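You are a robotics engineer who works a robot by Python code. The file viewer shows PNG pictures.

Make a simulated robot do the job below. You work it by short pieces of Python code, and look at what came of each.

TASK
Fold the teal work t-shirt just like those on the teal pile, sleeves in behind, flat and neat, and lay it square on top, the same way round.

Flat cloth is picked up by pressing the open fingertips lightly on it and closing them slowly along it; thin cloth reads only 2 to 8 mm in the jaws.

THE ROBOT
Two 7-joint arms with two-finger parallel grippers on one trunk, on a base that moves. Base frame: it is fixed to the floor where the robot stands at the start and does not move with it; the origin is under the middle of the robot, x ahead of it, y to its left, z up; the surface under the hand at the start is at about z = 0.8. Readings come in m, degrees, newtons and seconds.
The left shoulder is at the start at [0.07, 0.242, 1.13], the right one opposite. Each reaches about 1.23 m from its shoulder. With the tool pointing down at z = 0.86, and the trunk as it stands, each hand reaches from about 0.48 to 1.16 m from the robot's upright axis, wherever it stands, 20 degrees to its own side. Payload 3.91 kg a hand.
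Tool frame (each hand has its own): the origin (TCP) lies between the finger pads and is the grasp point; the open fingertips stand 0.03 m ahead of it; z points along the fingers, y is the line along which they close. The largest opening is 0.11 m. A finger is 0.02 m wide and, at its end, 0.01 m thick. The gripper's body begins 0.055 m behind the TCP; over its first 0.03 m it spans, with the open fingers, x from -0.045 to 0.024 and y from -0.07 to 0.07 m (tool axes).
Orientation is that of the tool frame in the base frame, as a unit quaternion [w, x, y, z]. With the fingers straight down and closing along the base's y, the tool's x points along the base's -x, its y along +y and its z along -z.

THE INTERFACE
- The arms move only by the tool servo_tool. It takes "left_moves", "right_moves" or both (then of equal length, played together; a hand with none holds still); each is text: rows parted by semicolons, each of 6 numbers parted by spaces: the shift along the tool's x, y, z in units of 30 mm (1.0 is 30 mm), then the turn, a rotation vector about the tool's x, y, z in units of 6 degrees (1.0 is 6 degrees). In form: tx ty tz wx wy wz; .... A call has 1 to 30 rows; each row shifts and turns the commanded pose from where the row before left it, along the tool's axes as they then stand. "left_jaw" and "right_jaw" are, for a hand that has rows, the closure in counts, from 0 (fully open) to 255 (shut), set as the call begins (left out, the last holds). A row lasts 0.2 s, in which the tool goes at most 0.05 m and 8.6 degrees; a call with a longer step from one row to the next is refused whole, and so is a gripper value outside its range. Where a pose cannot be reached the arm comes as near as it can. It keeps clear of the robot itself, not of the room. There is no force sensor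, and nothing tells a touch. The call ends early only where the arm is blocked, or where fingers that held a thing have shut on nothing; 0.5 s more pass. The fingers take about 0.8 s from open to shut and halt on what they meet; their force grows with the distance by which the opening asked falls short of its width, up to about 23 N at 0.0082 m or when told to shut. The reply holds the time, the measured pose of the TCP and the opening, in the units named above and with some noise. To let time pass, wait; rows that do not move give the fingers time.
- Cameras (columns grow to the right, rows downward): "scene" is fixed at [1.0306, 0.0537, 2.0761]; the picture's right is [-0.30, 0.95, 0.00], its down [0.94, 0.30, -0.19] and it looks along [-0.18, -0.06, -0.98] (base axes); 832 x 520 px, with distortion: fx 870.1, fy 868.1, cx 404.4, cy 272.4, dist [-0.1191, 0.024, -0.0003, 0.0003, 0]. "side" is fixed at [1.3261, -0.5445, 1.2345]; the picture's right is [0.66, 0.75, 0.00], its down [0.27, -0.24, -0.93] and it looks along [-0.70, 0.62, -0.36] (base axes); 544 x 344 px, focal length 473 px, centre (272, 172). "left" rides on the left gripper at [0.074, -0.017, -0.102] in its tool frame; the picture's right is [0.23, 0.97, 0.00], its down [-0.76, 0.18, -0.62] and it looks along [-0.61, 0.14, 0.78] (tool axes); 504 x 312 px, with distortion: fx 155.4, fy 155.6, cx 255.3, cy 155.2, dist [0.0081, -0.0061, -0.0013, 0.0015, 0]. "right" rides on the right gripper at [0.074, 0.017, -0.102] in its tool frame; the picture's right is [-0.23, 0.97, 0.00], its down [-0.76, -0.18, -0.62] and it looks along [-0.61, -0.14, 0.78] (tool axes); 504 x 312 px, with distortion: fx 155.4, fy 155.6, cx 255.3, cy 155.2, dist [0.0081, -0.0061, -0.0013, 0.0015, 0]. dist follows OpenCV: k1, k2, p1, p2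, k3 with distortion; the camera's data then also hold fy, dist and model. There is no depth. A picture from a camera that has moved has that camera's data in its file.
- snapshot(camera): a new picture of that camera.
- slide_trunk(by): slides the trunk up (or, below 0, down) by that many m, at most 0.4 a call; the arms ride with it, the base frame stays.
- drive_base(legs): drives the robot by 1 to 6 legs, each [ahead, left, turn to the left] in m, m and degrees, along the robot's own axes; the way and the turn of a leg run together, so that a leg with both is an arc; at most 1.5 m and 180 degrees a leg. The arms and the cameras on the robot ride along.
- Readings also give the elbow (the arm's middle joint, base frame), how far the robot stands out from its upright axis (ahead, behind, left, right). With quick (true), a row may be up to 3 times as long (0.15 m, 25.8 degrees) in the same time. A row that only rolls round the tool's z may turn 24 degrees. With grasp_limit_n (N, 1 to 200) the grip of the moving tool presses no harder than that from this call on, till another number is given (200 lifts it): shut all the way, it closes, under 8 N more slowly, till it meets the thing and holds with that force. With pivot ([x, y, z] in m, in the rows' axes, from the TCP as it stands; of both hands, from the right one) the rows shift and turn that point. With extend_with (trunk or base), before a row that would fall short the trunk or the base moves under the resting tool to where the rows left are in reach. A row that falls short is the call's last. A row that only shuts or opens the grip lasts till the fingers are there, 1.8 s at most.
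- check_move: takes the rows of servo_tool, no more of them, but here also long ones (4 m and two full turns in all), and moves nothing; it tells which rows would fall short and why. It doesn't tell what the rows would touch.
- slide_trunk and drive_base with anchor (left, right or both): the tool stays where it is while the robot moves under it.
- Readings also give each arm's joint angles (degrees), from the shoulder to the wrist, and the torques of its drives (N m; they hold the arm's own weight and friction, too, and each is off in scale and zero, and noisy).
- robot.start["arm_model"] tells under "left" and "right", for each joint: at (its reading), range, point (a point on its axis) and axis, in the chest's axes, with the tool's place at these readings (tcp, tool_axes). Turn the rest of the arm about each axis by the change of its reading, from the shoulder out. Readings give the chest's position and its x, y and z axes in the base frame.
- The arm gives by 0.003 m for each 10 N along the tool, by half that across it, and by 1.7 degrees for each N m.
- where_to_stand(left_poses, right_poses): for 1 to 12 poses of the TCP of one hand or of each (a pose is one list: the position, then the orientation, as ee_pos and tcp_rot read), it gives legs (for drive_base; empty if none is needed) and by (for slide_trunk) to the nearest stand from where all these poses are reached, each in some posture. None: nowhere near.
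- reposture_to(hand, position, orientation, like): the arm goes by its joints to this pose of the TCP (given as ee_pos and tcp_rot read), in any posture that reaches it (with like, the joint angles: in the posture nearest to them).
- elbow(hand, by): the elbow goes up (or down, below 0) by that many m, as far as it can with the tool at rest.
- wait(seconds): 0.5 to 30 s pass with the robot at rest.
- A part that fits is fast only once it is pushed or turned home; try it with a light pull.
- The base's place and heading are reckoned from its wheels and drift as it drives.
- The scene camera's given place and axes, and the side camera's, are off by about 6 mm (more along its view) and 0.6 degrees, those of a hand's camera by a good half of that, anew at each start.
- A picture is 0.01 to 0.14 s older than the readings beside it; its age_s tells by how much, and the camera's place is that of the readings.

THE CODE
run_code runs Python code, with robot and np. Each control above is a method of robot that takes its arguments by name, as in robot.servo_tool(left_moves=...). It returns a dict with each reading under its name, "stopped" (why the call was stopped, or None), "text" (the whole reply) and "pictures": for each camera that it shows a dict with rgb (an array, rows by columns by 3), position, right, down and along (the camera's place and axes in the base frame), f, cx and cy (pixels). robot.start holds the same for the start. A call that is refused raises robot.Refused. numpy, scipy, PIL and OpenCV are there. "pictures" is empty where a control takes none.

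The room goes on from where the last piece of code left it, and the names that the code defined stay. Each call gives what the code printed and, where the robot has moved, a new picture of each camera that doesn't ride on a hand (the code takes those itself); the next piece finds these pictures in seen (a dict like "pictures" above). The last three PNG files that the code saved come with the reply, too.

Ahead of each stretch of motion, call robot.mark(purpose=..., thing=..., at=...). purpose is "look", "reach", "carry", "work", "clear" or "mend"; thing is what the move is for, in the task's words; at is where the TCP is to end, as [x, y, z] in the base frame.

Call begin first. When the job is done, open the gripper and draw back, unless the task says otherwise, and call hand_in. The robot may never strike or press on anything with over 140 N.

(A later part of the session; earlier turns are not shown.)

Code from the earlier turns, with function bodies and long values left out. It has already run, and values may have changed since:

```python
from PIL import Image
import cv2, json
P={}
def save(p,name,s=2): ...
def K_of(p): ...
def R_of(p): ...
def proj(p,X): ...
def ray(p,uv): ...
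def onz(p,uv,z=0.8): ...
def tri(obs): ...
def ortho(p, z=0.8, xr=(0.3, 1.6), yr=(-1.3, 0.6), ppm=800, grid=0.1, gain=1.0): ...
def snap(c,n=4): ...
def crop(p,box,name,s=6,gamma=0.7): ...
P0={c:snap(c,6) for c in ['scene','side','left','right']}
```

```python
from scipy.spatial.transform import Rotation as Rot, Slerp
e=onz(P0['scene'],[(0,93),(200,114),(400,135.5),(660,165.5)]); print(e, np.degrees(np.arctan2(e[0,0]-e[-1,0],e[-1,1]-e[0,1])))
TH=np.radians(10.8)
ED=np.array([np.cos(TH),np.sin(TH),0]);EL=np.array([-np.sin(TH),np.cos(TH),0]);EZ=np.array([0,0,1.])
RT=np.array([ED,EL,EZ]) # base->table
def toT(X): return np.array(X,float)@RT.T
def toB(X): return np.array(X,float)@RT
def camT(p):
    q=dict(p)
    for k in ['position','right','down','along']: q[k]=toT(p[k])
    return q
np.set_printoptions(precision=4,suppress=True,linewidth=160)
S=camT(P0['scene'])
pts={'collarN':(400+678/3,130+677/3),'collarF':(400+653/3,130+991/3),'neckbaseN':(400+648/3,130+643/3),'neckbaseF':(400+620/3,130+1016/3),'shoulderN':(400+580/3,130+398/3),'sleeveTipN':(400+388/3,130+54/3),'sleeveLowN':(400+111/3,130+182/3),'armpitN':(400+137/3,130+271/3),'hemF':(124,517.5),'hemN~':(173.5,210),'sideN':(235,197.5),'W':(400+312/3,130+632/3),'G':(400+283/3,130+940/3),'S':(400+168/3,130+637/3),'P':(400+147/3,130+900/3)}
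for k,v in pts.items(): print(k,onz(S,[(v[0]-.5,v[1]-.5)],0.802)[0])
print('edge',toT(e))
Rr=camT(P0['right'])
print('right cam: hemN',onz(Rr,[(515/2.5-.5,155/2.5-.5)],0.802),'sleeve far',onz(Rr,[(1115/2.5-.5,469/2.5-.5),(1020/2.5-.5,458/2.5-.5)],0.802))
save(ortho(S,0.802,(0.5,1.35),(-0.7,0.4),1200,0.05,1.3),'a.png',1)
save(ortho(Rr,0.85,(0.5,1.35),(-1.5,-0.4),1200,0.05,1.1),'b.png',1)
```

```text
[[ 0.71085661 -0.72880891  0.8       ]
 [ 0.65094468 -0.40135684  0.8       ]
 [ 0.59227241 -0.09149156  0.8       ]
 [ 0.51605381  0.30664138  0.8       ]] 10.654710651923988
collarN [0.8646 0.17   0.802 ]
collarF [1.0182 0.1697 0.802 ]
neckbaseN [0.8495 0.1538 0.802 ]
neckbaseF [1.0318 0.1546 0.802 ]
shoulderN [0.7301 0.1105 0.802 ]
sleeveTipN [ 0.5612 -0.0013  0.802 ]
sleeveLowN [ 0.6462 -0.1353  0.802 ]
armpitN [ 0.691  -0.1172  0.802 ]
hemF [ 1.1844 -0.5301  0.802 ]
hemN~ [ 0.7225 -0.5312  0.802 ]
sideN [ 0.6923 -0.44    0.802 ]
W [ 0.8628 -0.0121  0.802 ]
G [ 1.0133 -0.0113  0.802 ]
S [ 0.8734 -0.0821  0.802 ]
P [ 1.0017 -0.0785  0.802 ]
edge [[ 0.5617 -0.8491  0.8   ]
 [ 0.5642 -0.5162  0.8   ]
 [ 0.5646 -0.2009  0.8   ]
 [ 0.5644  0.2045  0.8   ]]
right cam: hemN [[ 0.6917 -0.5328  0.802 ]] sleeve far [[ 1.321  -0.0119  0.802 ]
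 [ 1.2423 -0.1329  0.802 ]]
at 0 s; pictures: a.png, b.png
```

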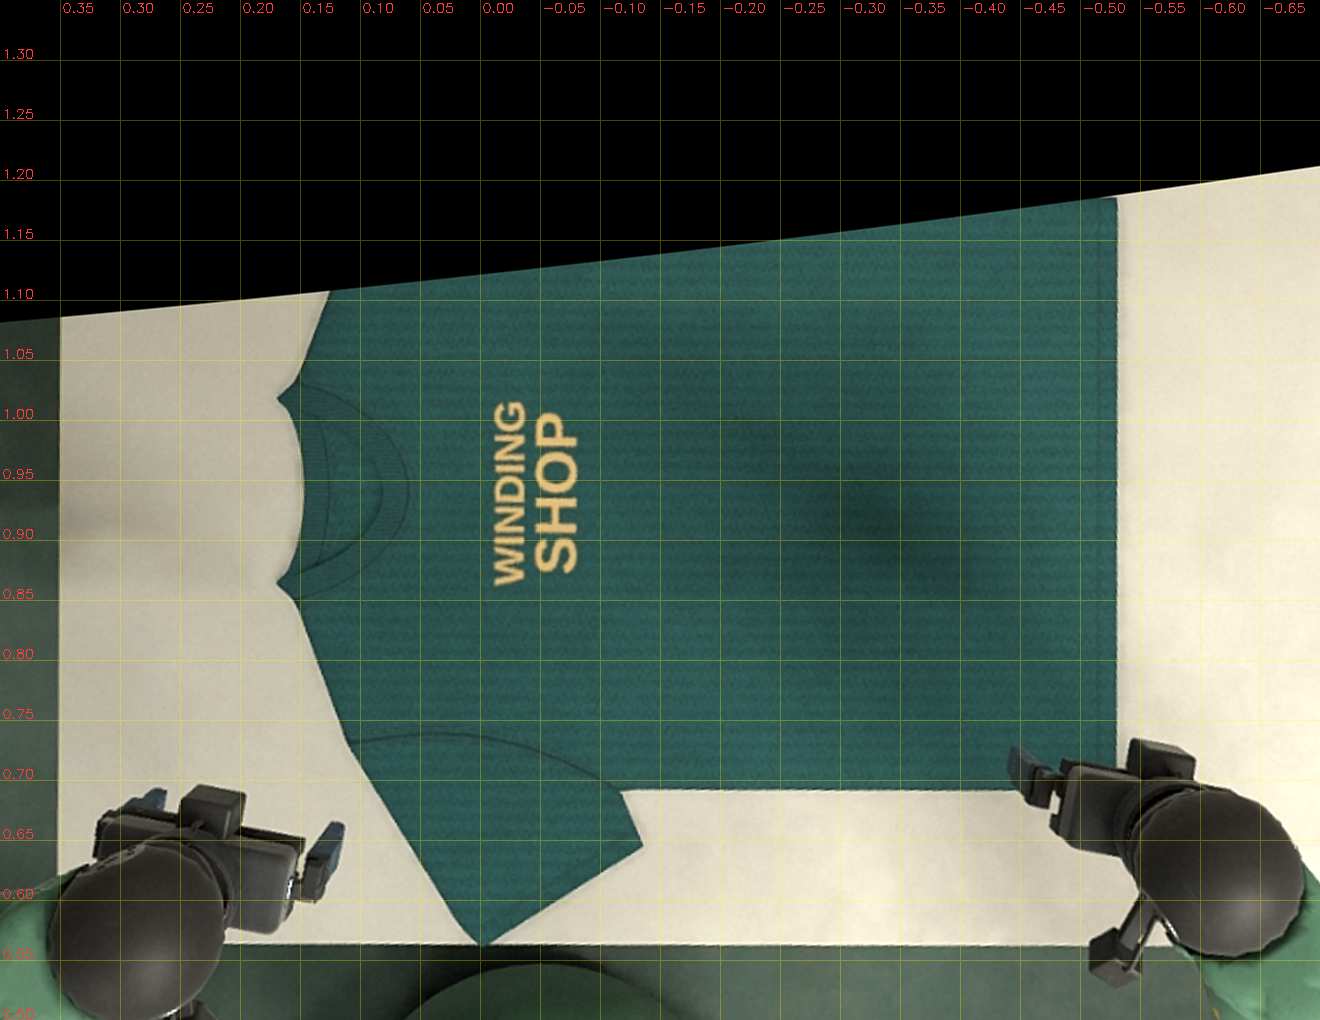

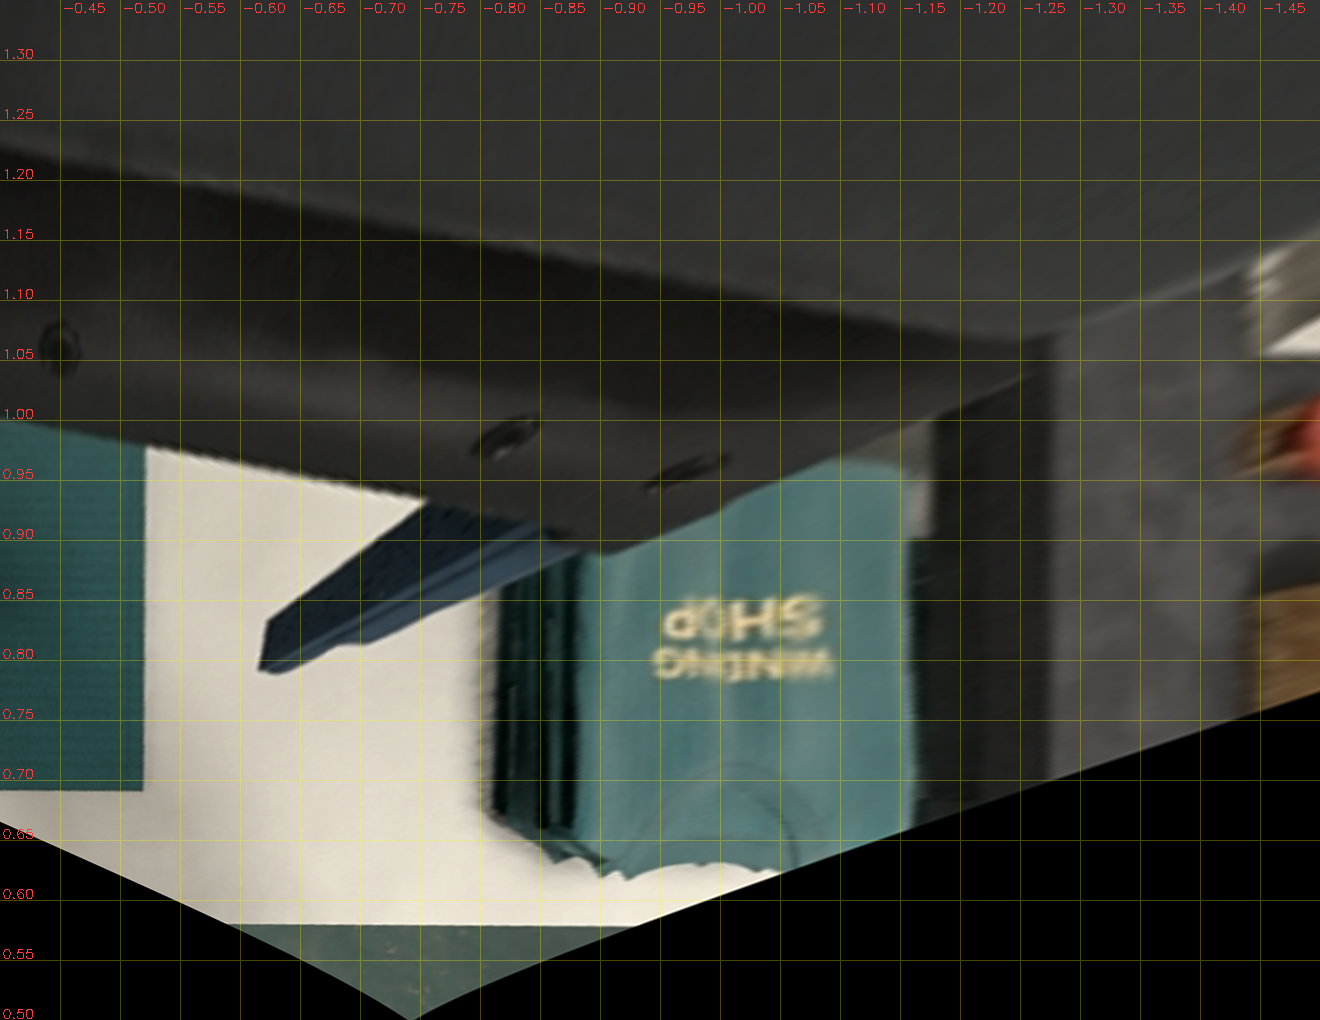

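```python
def qR(q): return Rot.from_quat([q[1],q[2],q[3],q[0]]).as_matrix()
def Rq(R): q=Rot.from_matrix(R).as_quat(); return [q[3],q[0],q[1],q[2]]
def Rd(yaw,td=0,tl=0):
    """tool down, yaw in table frame; fingers lean toward +d by td deg and toward +l by tl deg"""
    a=np.radians(yaw)
    R=np.array([[-np.cos(a),-np.sin(a),0],[-np.sin(a),np.cos(a),0],[0,0,-1.]]).T
    return Rot.from_rotvec(np.radians([tl,-td,0])).as_matrix()@R
ST={'r':robot.start}
def meas(h,r=None):
    r=r or ST['r']; return (toT(r[h+'_ee_pos']),RT@qR(r[h+'_tcp_rot']))
CMD={h:meas(h) for h in ['left','right']}
def rows(start,poses):
    p,R=start;out=[]
    for p2,R2 in poses:
        t=R.T@(np.array(p2)-p)/0.03; w=np.degrees(Rot.from_matrix(R.T@R2).as_rotvec())/6
        out.append(' '.join('%.5f'%v for v in [*t,*w])); p,R=np.array(p2),R2
    return '; '.join(out)
def show(r=None):
    r=r or ST['r']
    print('t',r['t'],'stopped',r['stopped'],'chest',toT(r['chest position']))
    for h in ['left','right']:
        p,R=meas(h,r); print(h,'pos',p,'tip',p+0.03*R[:,2],'err mm',np.round((p-CMD[h][0])*1000,1),'rot err %.1f'%np.degrees(Rot.from_matrix(R.T@CMD[h][1]).magnitude()),'w',r[h+'_gripper_width'],'\n   q',r[h+'_joint angles'],'tau',r[h+'_joint torques'],'elbow',toT(r[h+'_elbow']))
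def args(L,R):
    kw={}
    if L is not None: kw['left_moves']=rows(CMD['left'],L)
    if R is not None: kw['right_moves']=rows(CMD['right'],R)
    return kw
def go(L=None,R=None,lj=None,rj=None,quiet=False,**k):
    kw=args(L,R)
    if lj is not None: kw['left_jaw']=int(lj)
    if rj is not None: kw['right_jaw']=int(rj)
    r=robot.servo_tool(**kw,**k); ST['r']=r
    if L is not None: CMD['left']=(np.array(L[-1][0],float),L[-1][1])
    if R is not None: CMD['right']=(np.array(R[-1][0],float),R[-1][1])
    if r['stopped']: print('STOPPED',r['text'])
    if not quiet: show(r)
    return r
def chk(L=None,R=None):
    r=robot.check_move(**args(L,R)); print(r['text']); return r
def ease(n,a=0.25):
    # trapezoid speed profile, n samples in (0,1]
    t=(np.arange(n)+0.5)/n; v=np.minimum(1,np.minimum(t,1-t)/a+0.15) if a>0 else np.ones(n); s=np.cumsum(v); return s/s[-1]
def line(A,B,n,a=0.25,via=None):
    sl=Slerp([0,1],Rot.from_matrix([A[1],B[1]])); out=[]
    p0,p1=np.array(A[0],float),np.array(B[0],float)
    for s in ease(n,a):
        p=p0*(1-s)+p1*s if via is None else p0*(1-s)**2+2*s*(1-s)*np.array(via)+p1*s*s
        out.append((p,sl(min(s,1)).as_matrix()))
    return out
def mark(purpose,thing,at): robot.mark(purpose=purpose,thing=thing,at=[float(v) for v in toB(at)])
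print(CMD)
LOOK=(np.array([0.66,-0.98,1.12]),Rd(-5,td=10))
tr=line(CMD['right'],LOOK,14)
r=chk(R=tr); print(r.keys())
```

```text
{'left': (array([0.7412, 0.1267, 1.0862]), array([[-0.9823,  0.1874,  0.0004],
       [ 0.1874,  0.9823,  0.002 ],
       [ 0.    ,  0.002 , -1.    ]])), 'right': (array([ 0.7591, -0.459 ,  1.0417]), array([[-0.9823,  0.1874, -0.0023],
       [ 0.1874,  0.9823, -0.0016],
       [ 0.002 , -0.002 , -1.    ]]))}
right hand would fall short: row 9, 10, 11, 12, 13, 14 (row 9: joint 7 at its end (1 is at the shoulder); short by 0.008 m and 0.0 degrees; another posture of the arm reaches the last pose; with extend_with the robot looks for a place from which the rows are in reach)
dict_keys(['stopped', 'text', 'right hand would fall short', 'pictures'])
at 0 s; pictures: scene, side
```

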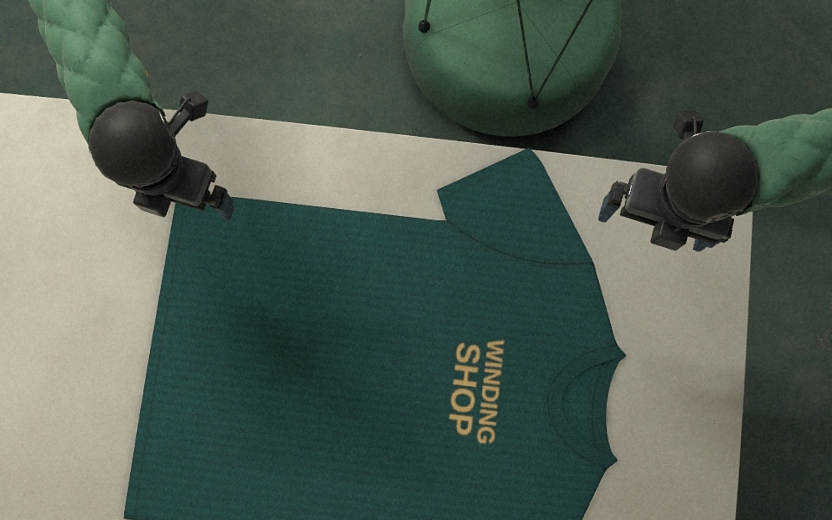

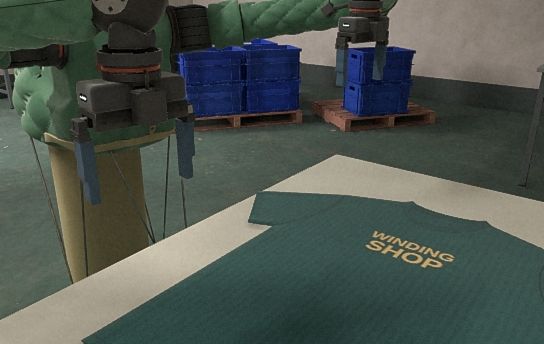

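```python
def legto(d,l,head=0.0):
    x,y,h=ST['r']['robot x, y, heading']; h=np.radians(h)
    tgt=toB([d,l,0]); dx=tgt[:2]-[x,y]; dth=TH+np.radians(head)-h
    a=h+dth/2; k=1 if abs(dth)<1e-4 else (dth/2)/np.sin(dth/2)
    return [float(k*(dx[0]*np.cos(a)+dx[1]*np.sin(a))),float(k*(-dx[0]*np.sin(a)+dx[1]*np.cos(a))),float(np.degrees(dth))]
leg=legto(0.11,-0.21);print(leg)
mark('reach','teal work t-shirt',[0.94,-0.52,1.04])
r=robot.drive_base(legs=[leg]);ST['r']=r
CMD={h:meas(h) for h in ['left','right']}
print(r['text']);show()
LOOK=(np.array([0.79,-0.93,1.12]),Rd(-90,tl=-5))
tr=line(CMD['right'],LOOK,16)
chk(R=tr)
P1={c:snap(c,4) for c in ['scene','side','left','right']}
save(P1['right'],'a.png',2.5)
```

```text
[0.12668808459928207, -0.19474530995879635, 10.700000000000001]
t: 2.4
left_ee_pos: [0.7892, 0.2058, 1.0856]
left_tcp_rot: [-0.001, -0.094, 0.996, 0.001]
left_gripper_width: 0.11
left_joint angles: [102.7, 54.9, -88.5, 112.4, -79.1, 97.9, -121.7]
left_joint torques: [39.37, -3.85, 15.59, 3.37, -0.23, -0.24, -0.14]
left_elbow: [0.417, 0.543, 1.206]
right_ee_pos: [1.022, -0.3319, 1.041]
right_tcp_rot: [-0.002, -0.094, 0.996, -0.001]
right_gripper_width: 0.11
right_joint angles: [96.4, 49.9, -87.3, 94.5, -85.6, 97.0, -135.0]
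right_joint torques: [47.81, -1.16, 19.6, 1.14, 0.02, 0.33, -0.58]
right_elbow: [0.702, -0.722, 1.174]
trunk travel left (down, up): [-0.575, 0.365]
robot x, y, heading: [0.1463, -0.1854, 10.8]
stands out: [0.89, 0.27, 0.75, 0.72]
chest position: [0.1578, -0.1828, 1.1297]
chest axes: [[0.9821, 0.1878, -0.0103], [-0.1878, 0.9822, 0.0003], [0.0101, 0.0016, 0.9999]]
t 2.4 stopped None chest [ 0.1208 -0.2091  1.1297]
left pos [0.8138 0.0543 1.0856] tip [0.8137 0.0543 1.0556] err mm [0. 0. 0.] rot err 0.0 w 0.11 
   q [102.7, 54.9, -88.5, 112.4, -79.1, 97.9, -121.7] tau [39.37, -3.85, 15.59, 3.37, -0.23, -0.24, -0.14] elbow [0.5114 0.4552 1.206 ]
right pos [ 0.9417 -0.5175  1.041 ] tip [ 0.9416 -0.5176  1.011 ] err mm [0. 0. 0.] rot err 0.0 w 0.11 
   q [96.4, 49.9, -87.3, 94.5, -85.6, 97.0, -135.0] tau [47.81, -1.16, 19.6, 1.14, 0.02, 0.33, -0.58] elbow [ 0.5543 -0.8408  1.174 ]
every row is in reach
at 2 s; pictures: scene, side, a.png
```

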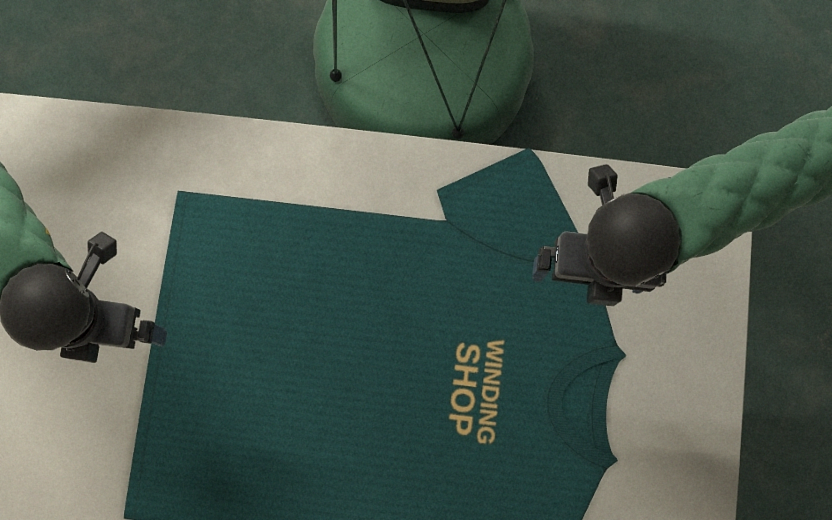

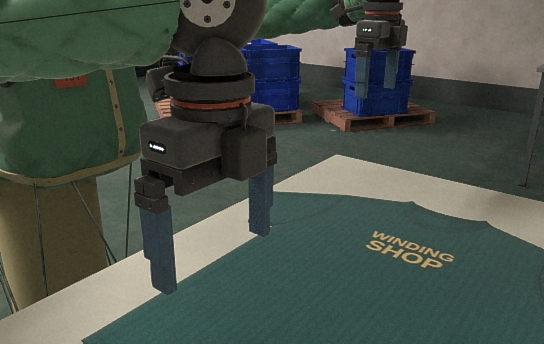

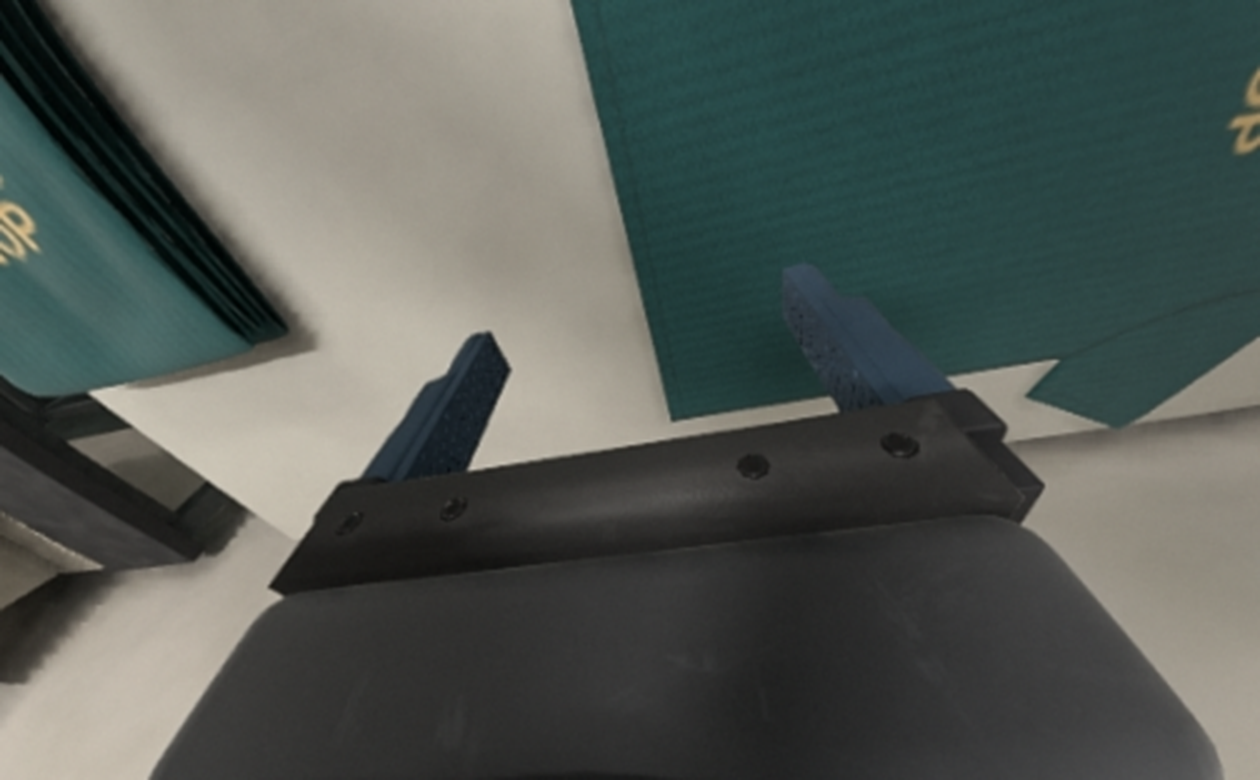

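```python
mark('look','teal pile',LOOK[0])
go(R=tr)
P2={c:snap(c,6) for c in ['right']}
save(P2['right'],'a.png',3)
save(ortho(camT(P2['right']),0.85,(0.5,1.1),(-1.3,-0.7),1800,0.05,1.1),'b.png',1)
```

```text
t 6.1 stopped None chest [ 0.1178 -0.211   1.1299]
left pos [0.813  0.0537 1.086 ] tip [0.8129 0.0538 1.056 ] err mm [-0.8 -0.6  0.4] rot err 0.0 w 0.11 
   q [102.5, 54.9, -88.6, 112.2, -79.2, 97.8, -121.9] tau [38.78, -3.45, 16.02, 3.27, -0.3, -0.27, -0.24] elbow [0.5114 0.4552 1.2051]
right pos [ 0.7888 -0.9305  1.119 ] tip [ 0.789  -0.9331  1.0891] err mm [-1.2 -0.5 -1. ] rot err 0.4 w 0.11 
   q [102.2, 80.0, -84.2, 91.9, -92.7, 108.1, -79.0] tau [27.55, -8.82, 18.84, 1.55, -0.06, 0.15, -0.55] elbow [ 0.3062 -0.9777  1.162 ]
at 6 s; pictures: scene, side, a.png, b.png
```

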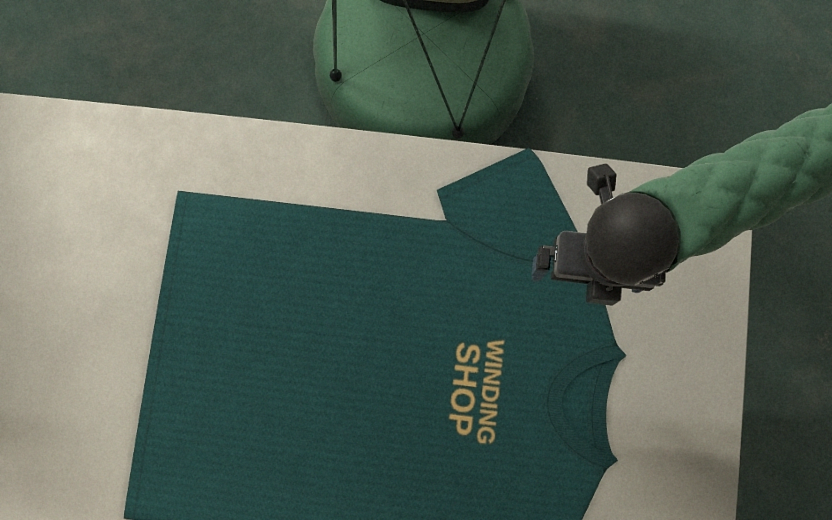

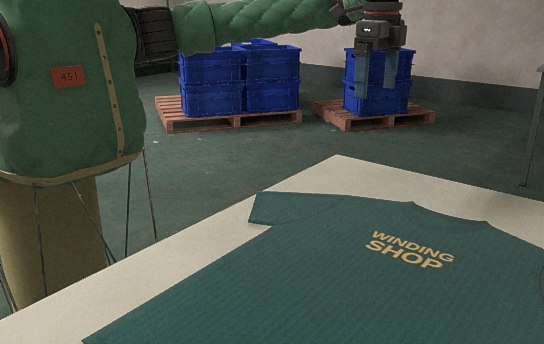

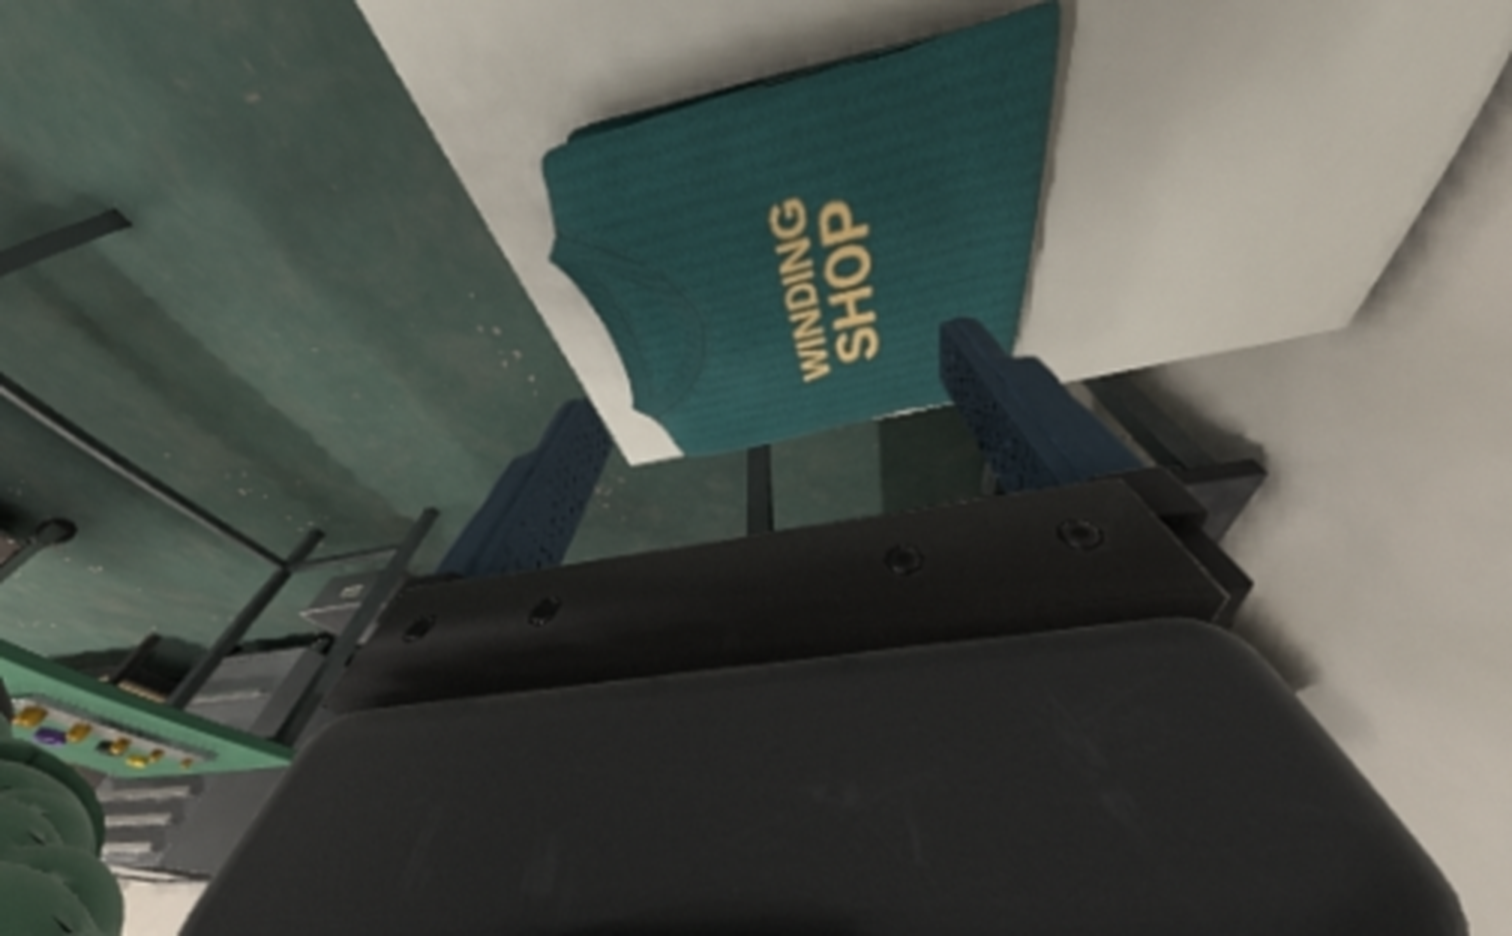

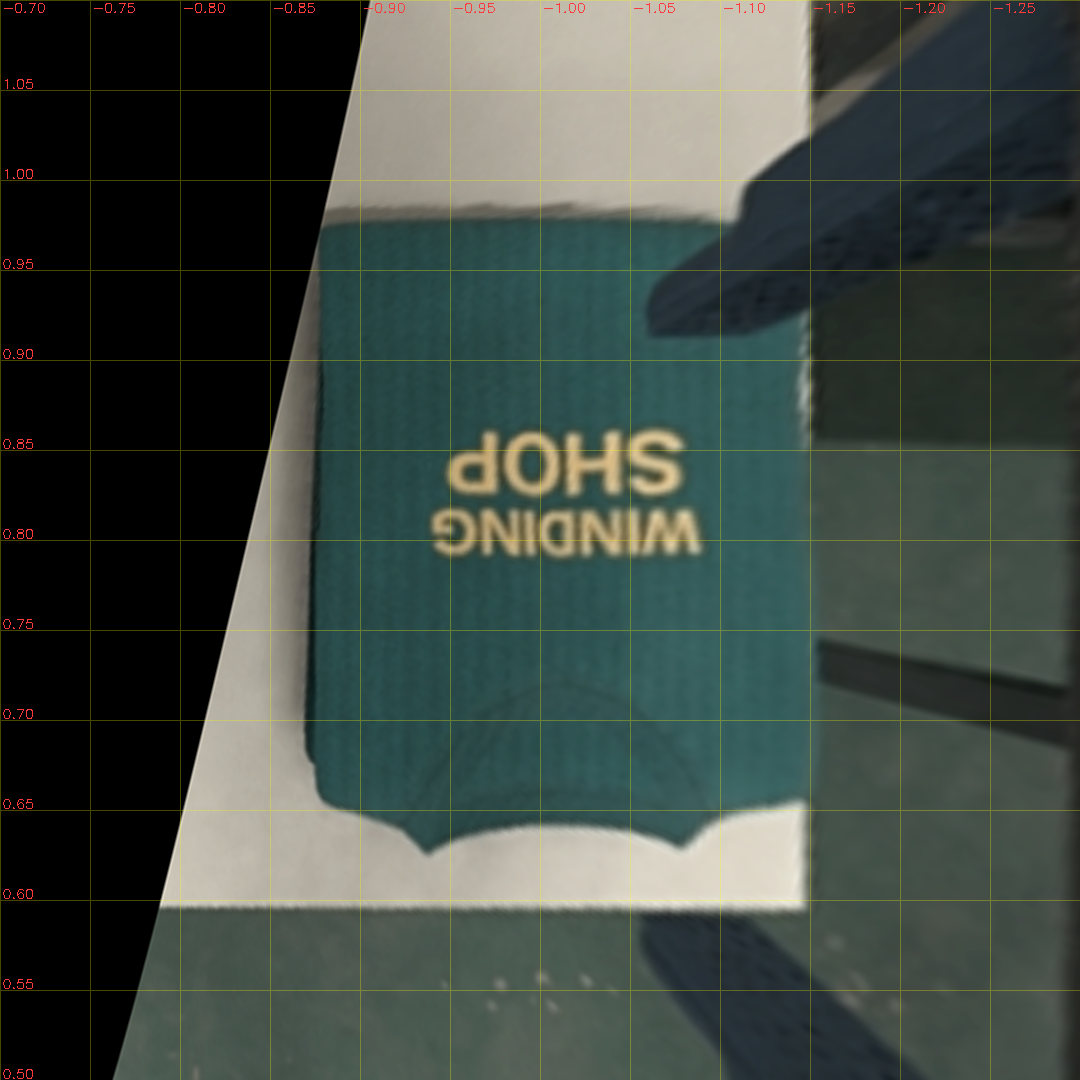

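```python
crop(P1['right'],(0,0,150,180),'a.png',6,0.5)
crop(P2['right'],(160,0,370,170),'b.png',6,0.6)
A,B,C=camT(P0['right']),camT(P1['right']),camT(P2['right'])
im=np.hstack([ortho(q,0.845,(0.55,1.05),(-1.2,-0.75),1200,0.05,1.3) for q in (A,B,C)])
save(im,'c.png',1)
```

```text
at 6 s; pictures: a.png, b.png, c.png
```

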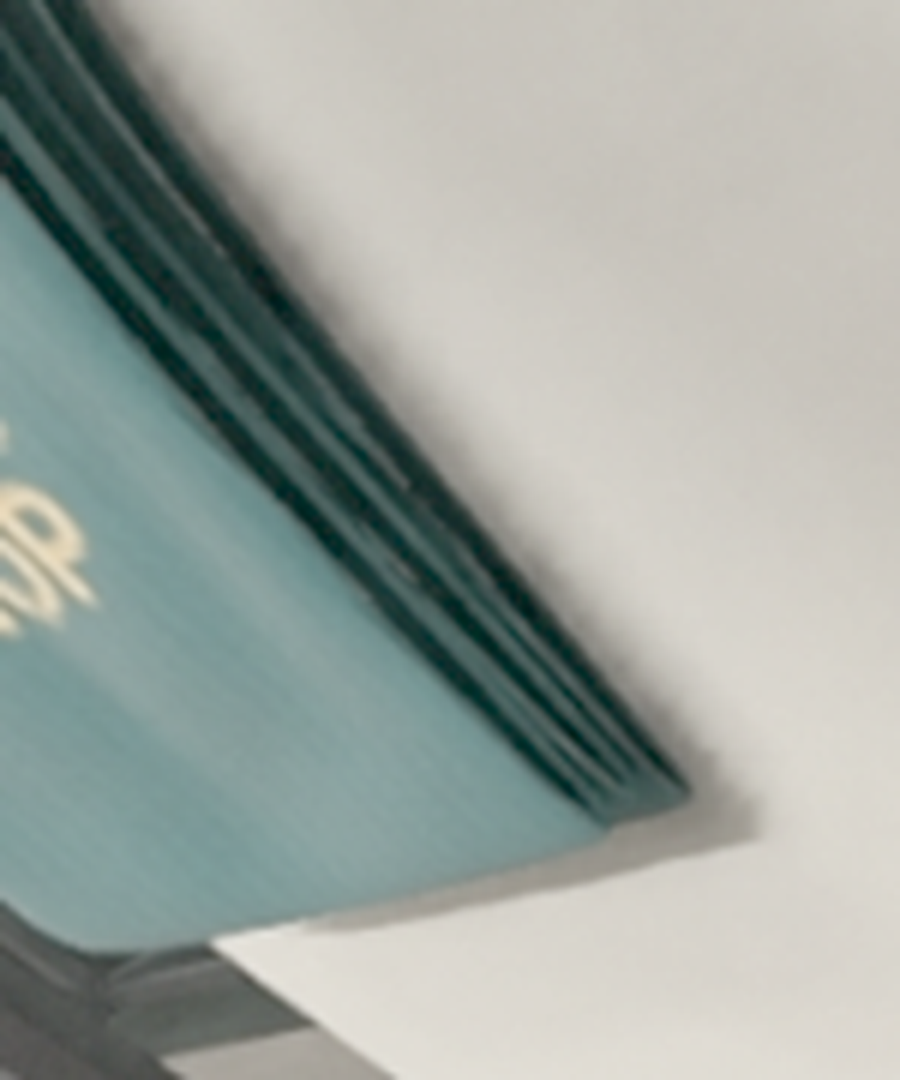

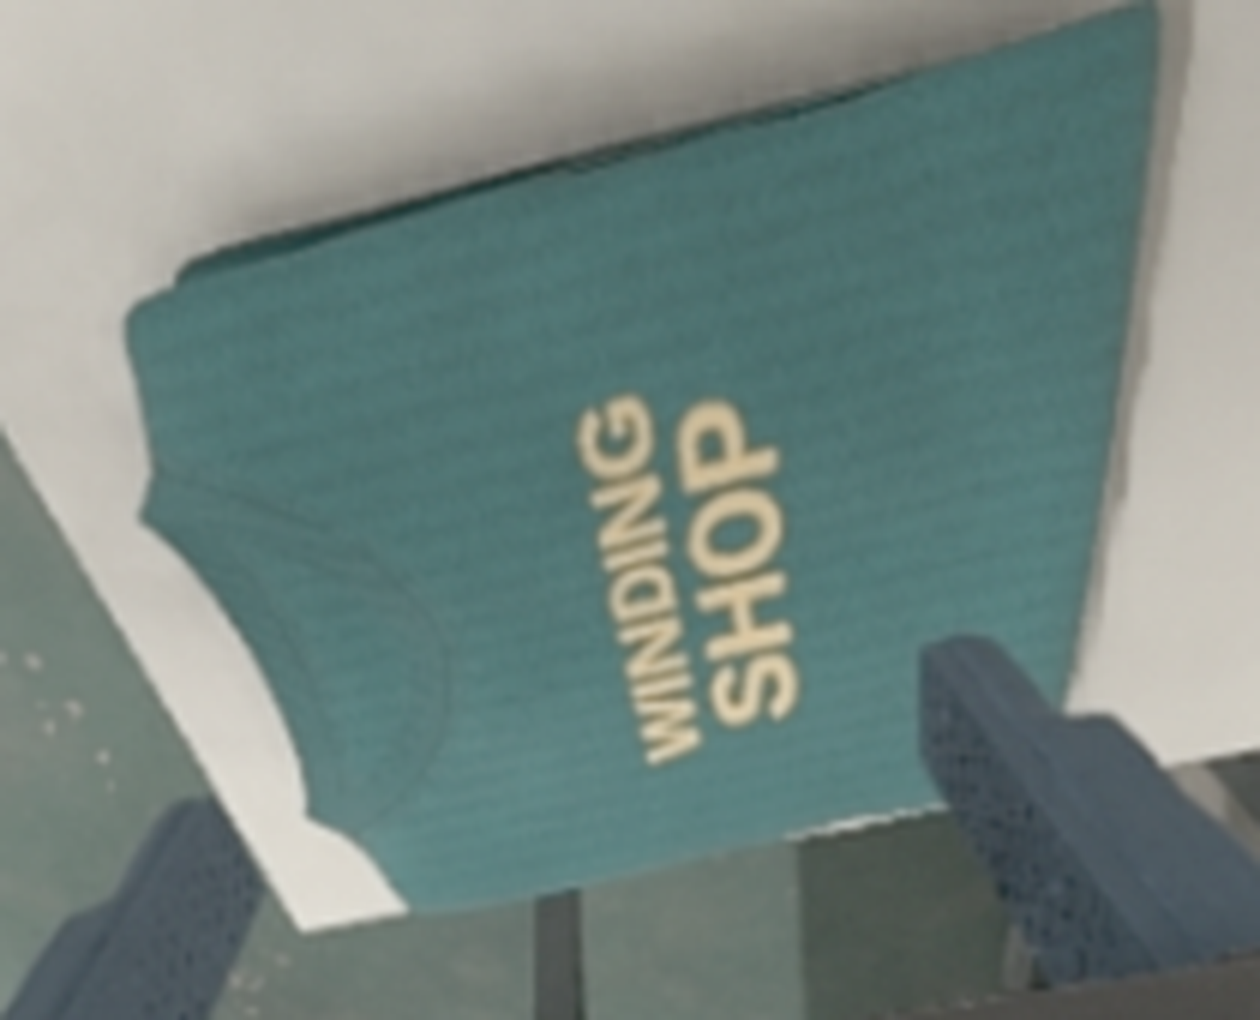

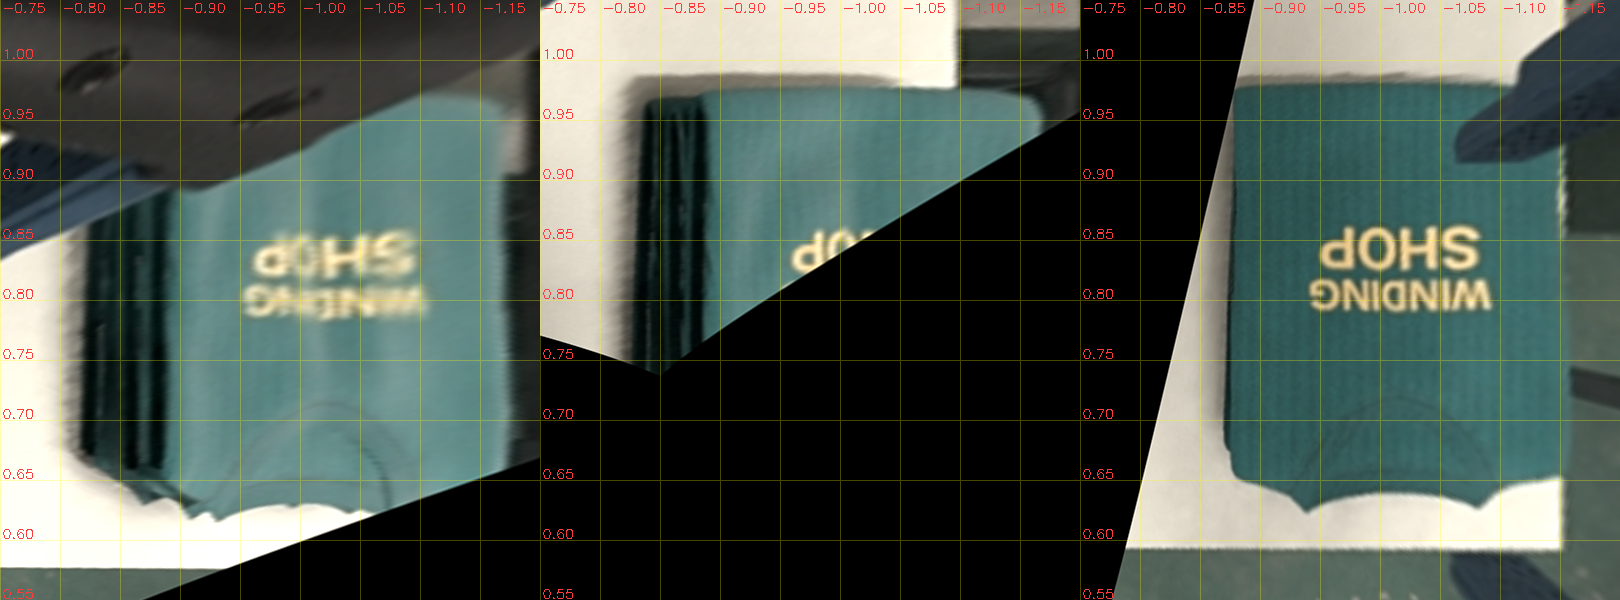

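```python
def jaw(w): return int(round(255*(1-w/0.11)))
PL=(np.array([0.798,0.105,0.90]),Rd(90)); PR=(np.array([0.798,-0.512,0.90]),Rd(-90))
tl=line(CMD['left'],PL,15); tr=line(CMD['right'],PR,15,via=[0.795,-0.58,1.08])
c=chk(tl,tr)
if 'every row' in c['text']:
    mark('reach','teal work t-shirt, near fold line',PR[0])
    go(tl,tr,jaw(0.046),jaw(0.046))
    P3={c:snap(c,4) for c in ['scene','side','left','right']}
    save(np.vstack([P3['left']['rgb'],P3['right']['rgb']]),'a.png',2.2)
    save(np.hstack([ortho(camT(P3['left']),0.802,(0.55,1.05),(-0.05,0.25),2000,0.05,1.3),ortho(camT(P3['right']),0.802,(0.55,1.05),(-0.65,-0.35),2000,0.05,1.3)]),'b.png',1)
```

```text
every row is in reach
t 10.3 stopped None chest [ 0.1187 -0.2086  1.128 ]
left pos [0.7959 0.1058 0.9016] tip [0.7958 0.1059 0.8716] err mm [-2.1  0.8  1.6] rot err 0.4 w 0.0467 
   q [93.2, 61.3, -97.4, 116.3, -91.0, 85.1, -35.4] tau [36.17, -0.61, 15.8, 6.93, -0.25, -0.33, 0.0] elbow [0.4703 0.4906 1.14  ]
right pos [ 0.7963 -0.5122  0.9019] tip [ 0.7964 -0.5122  0.8719] err mm [-1.7 -0.2  1.9] rot err 0.3 w 0.0466 
   q [89.3, 60.7, -92.6, 116.6, -92.3, 86.9, -33.8] tau [37.93, 0.77, 17.96, 2.37, 0.01, 0.23, -0.6] elbow [ 0.476  -0.9042  1.123 ]
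at 10 s; pictures: scene, side, a.png, b.png
```

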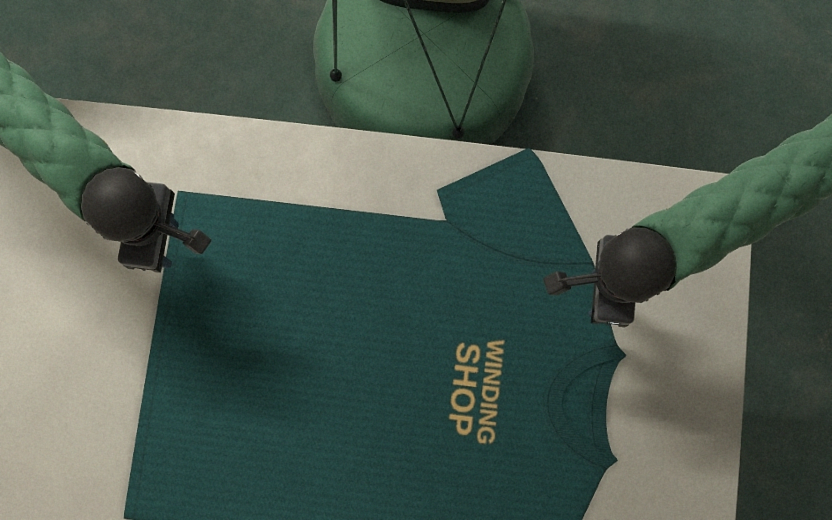

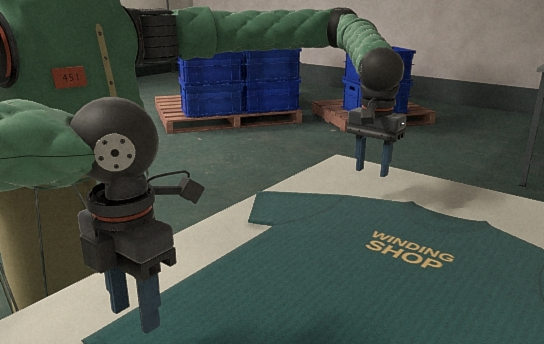

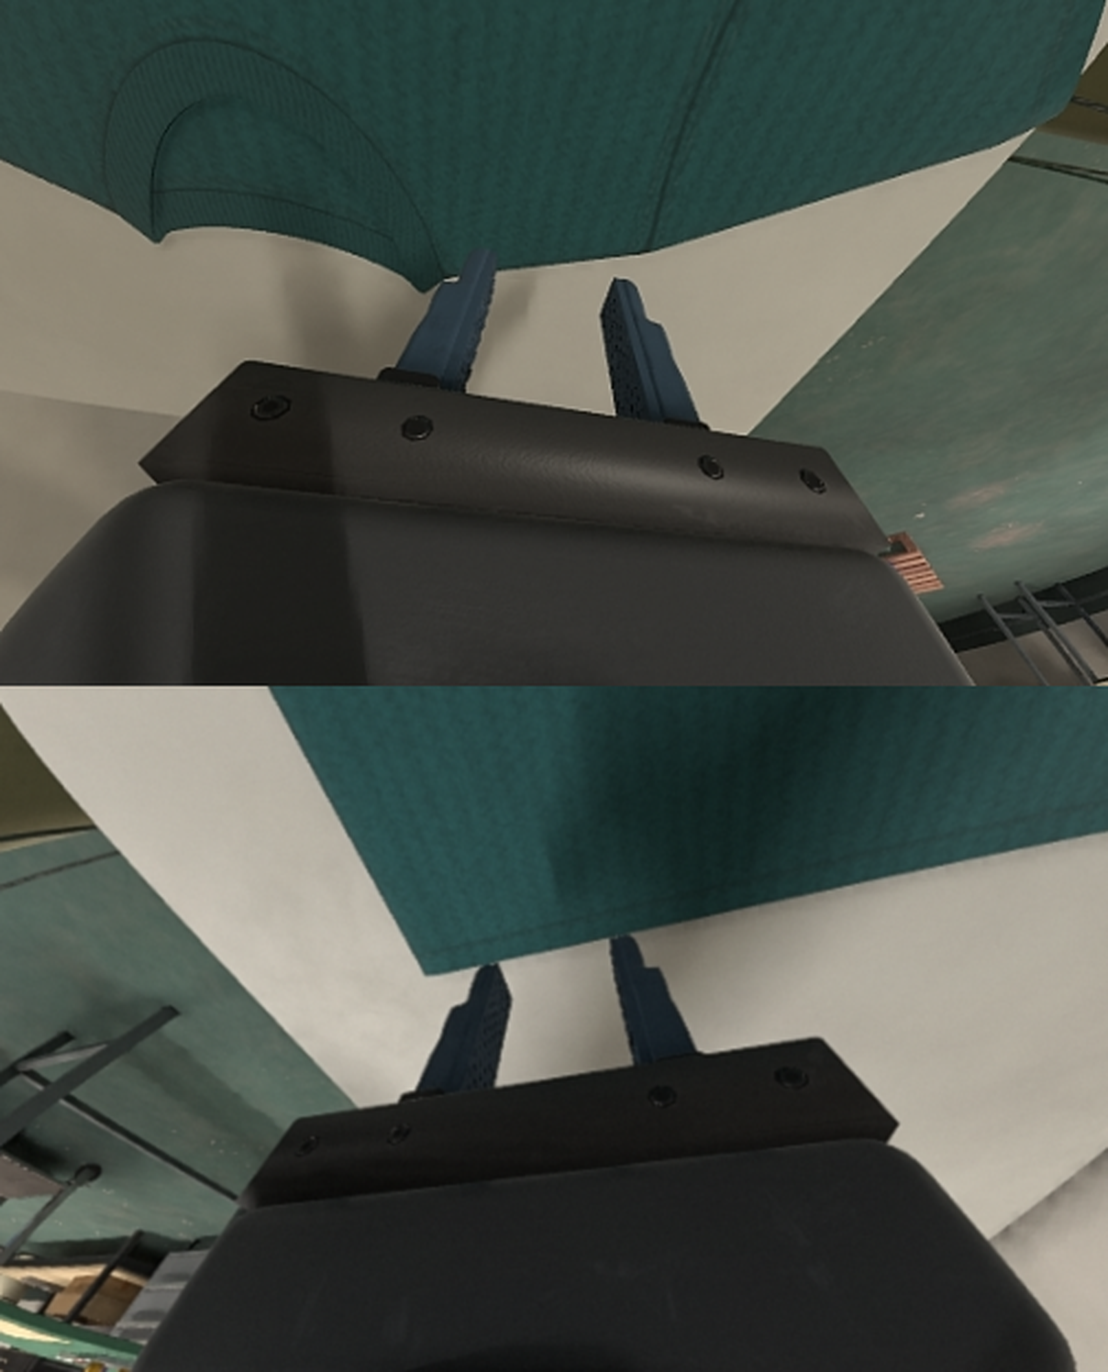

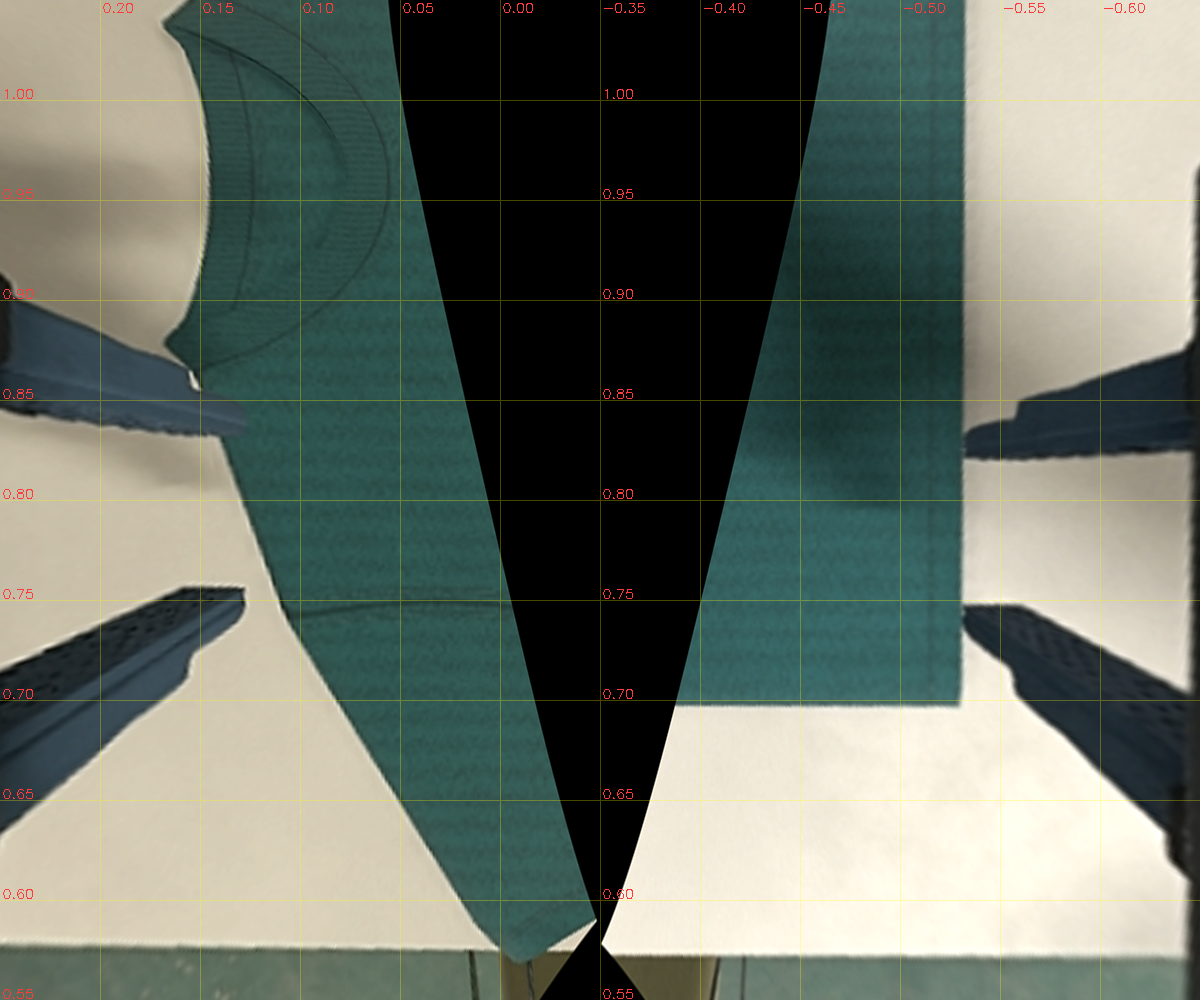

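```python
def short(r=None):
    r=r or ST['r']
    for h in ['left','right']:
        p,R=meas(h,r); print(h[0],'tip',p+0.03*R[:,2],'err',np.round((p-CMD[h][0])*1000,1),'w',r[h+'_gripper_width'],'tau',r[h+'_joint torques'])
mark('reach','teal work t-shirt, near fold line',[0.808,-0.515,0.83])
GL=np.array([0.8085,0.106,0.836]);GR=np.array([0.8085,-0.516,0.836])
go(line(CMD['left'],(GL,Rd(90)),5),line(CMD['right'],(GR,Rd(-90)),5),quiet=True);short()
for z in [0.832,0.829]:
    GL[2]=z;GR[2]=z
    go([(GL.copy(),Rd(90))],[(GR.copy(),Rd(-90))],quiet=True);short()
def hands(name='a.png',s=2.2,n=2,g=0.8):
    a,b=snap('left',n),snap('right',n)
    im=np.vstack([a['rgb'],b['rgb']]); save((255*(im/255.)**g).astype(np.uint8),name,s); return a,b
a,b=hands()
```

```text
l tip [0.8071 0.1066 0.8074] err [-1.2  0.5  1.4] w 0.0467 tau [37.11, 0.47, 15.05, 7.85, -0.4, -0.35, -0.05]
r tip [ 0.8072 -0.5164  0.8074] err [-1.4 -0.4  1.4] w 0.0466 tau [38.3, 2.93, 18.43, 3.56, -0.04, 0.12, -0.51]
l tip [0.8069 0.1066 0.8037] err [-1.4  0.6  1.7] w 0.0467 tau [36.52, 0.87, 15.65, 8.35, -0.2, -0.28, -0.05]
r tip [ 0.8071 -0.5166  0.804 ] err [-1.5 -0.6  2. ] w 0.0466 tau [38.52, 2.07, 18.6, 3.6, 0.01, 0.22, -0.57]
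l tip [0.8068 0.1065 0.8028] err [-1.7  0.4  3.8] w 0.0467 tau [32.75, 1.78, 12.3, 7.82, -0.28, -0.33, -0.23]
r tip [ 0.8069 -0.5164  0.8026] err [-1.7 -0.4  3.6] w 0.0466 tau [35.97, 2.44, 16.37, 2.54, -0.09, 0.27, -0.69]
at 13 s; pictures: scene, side, a.png
```

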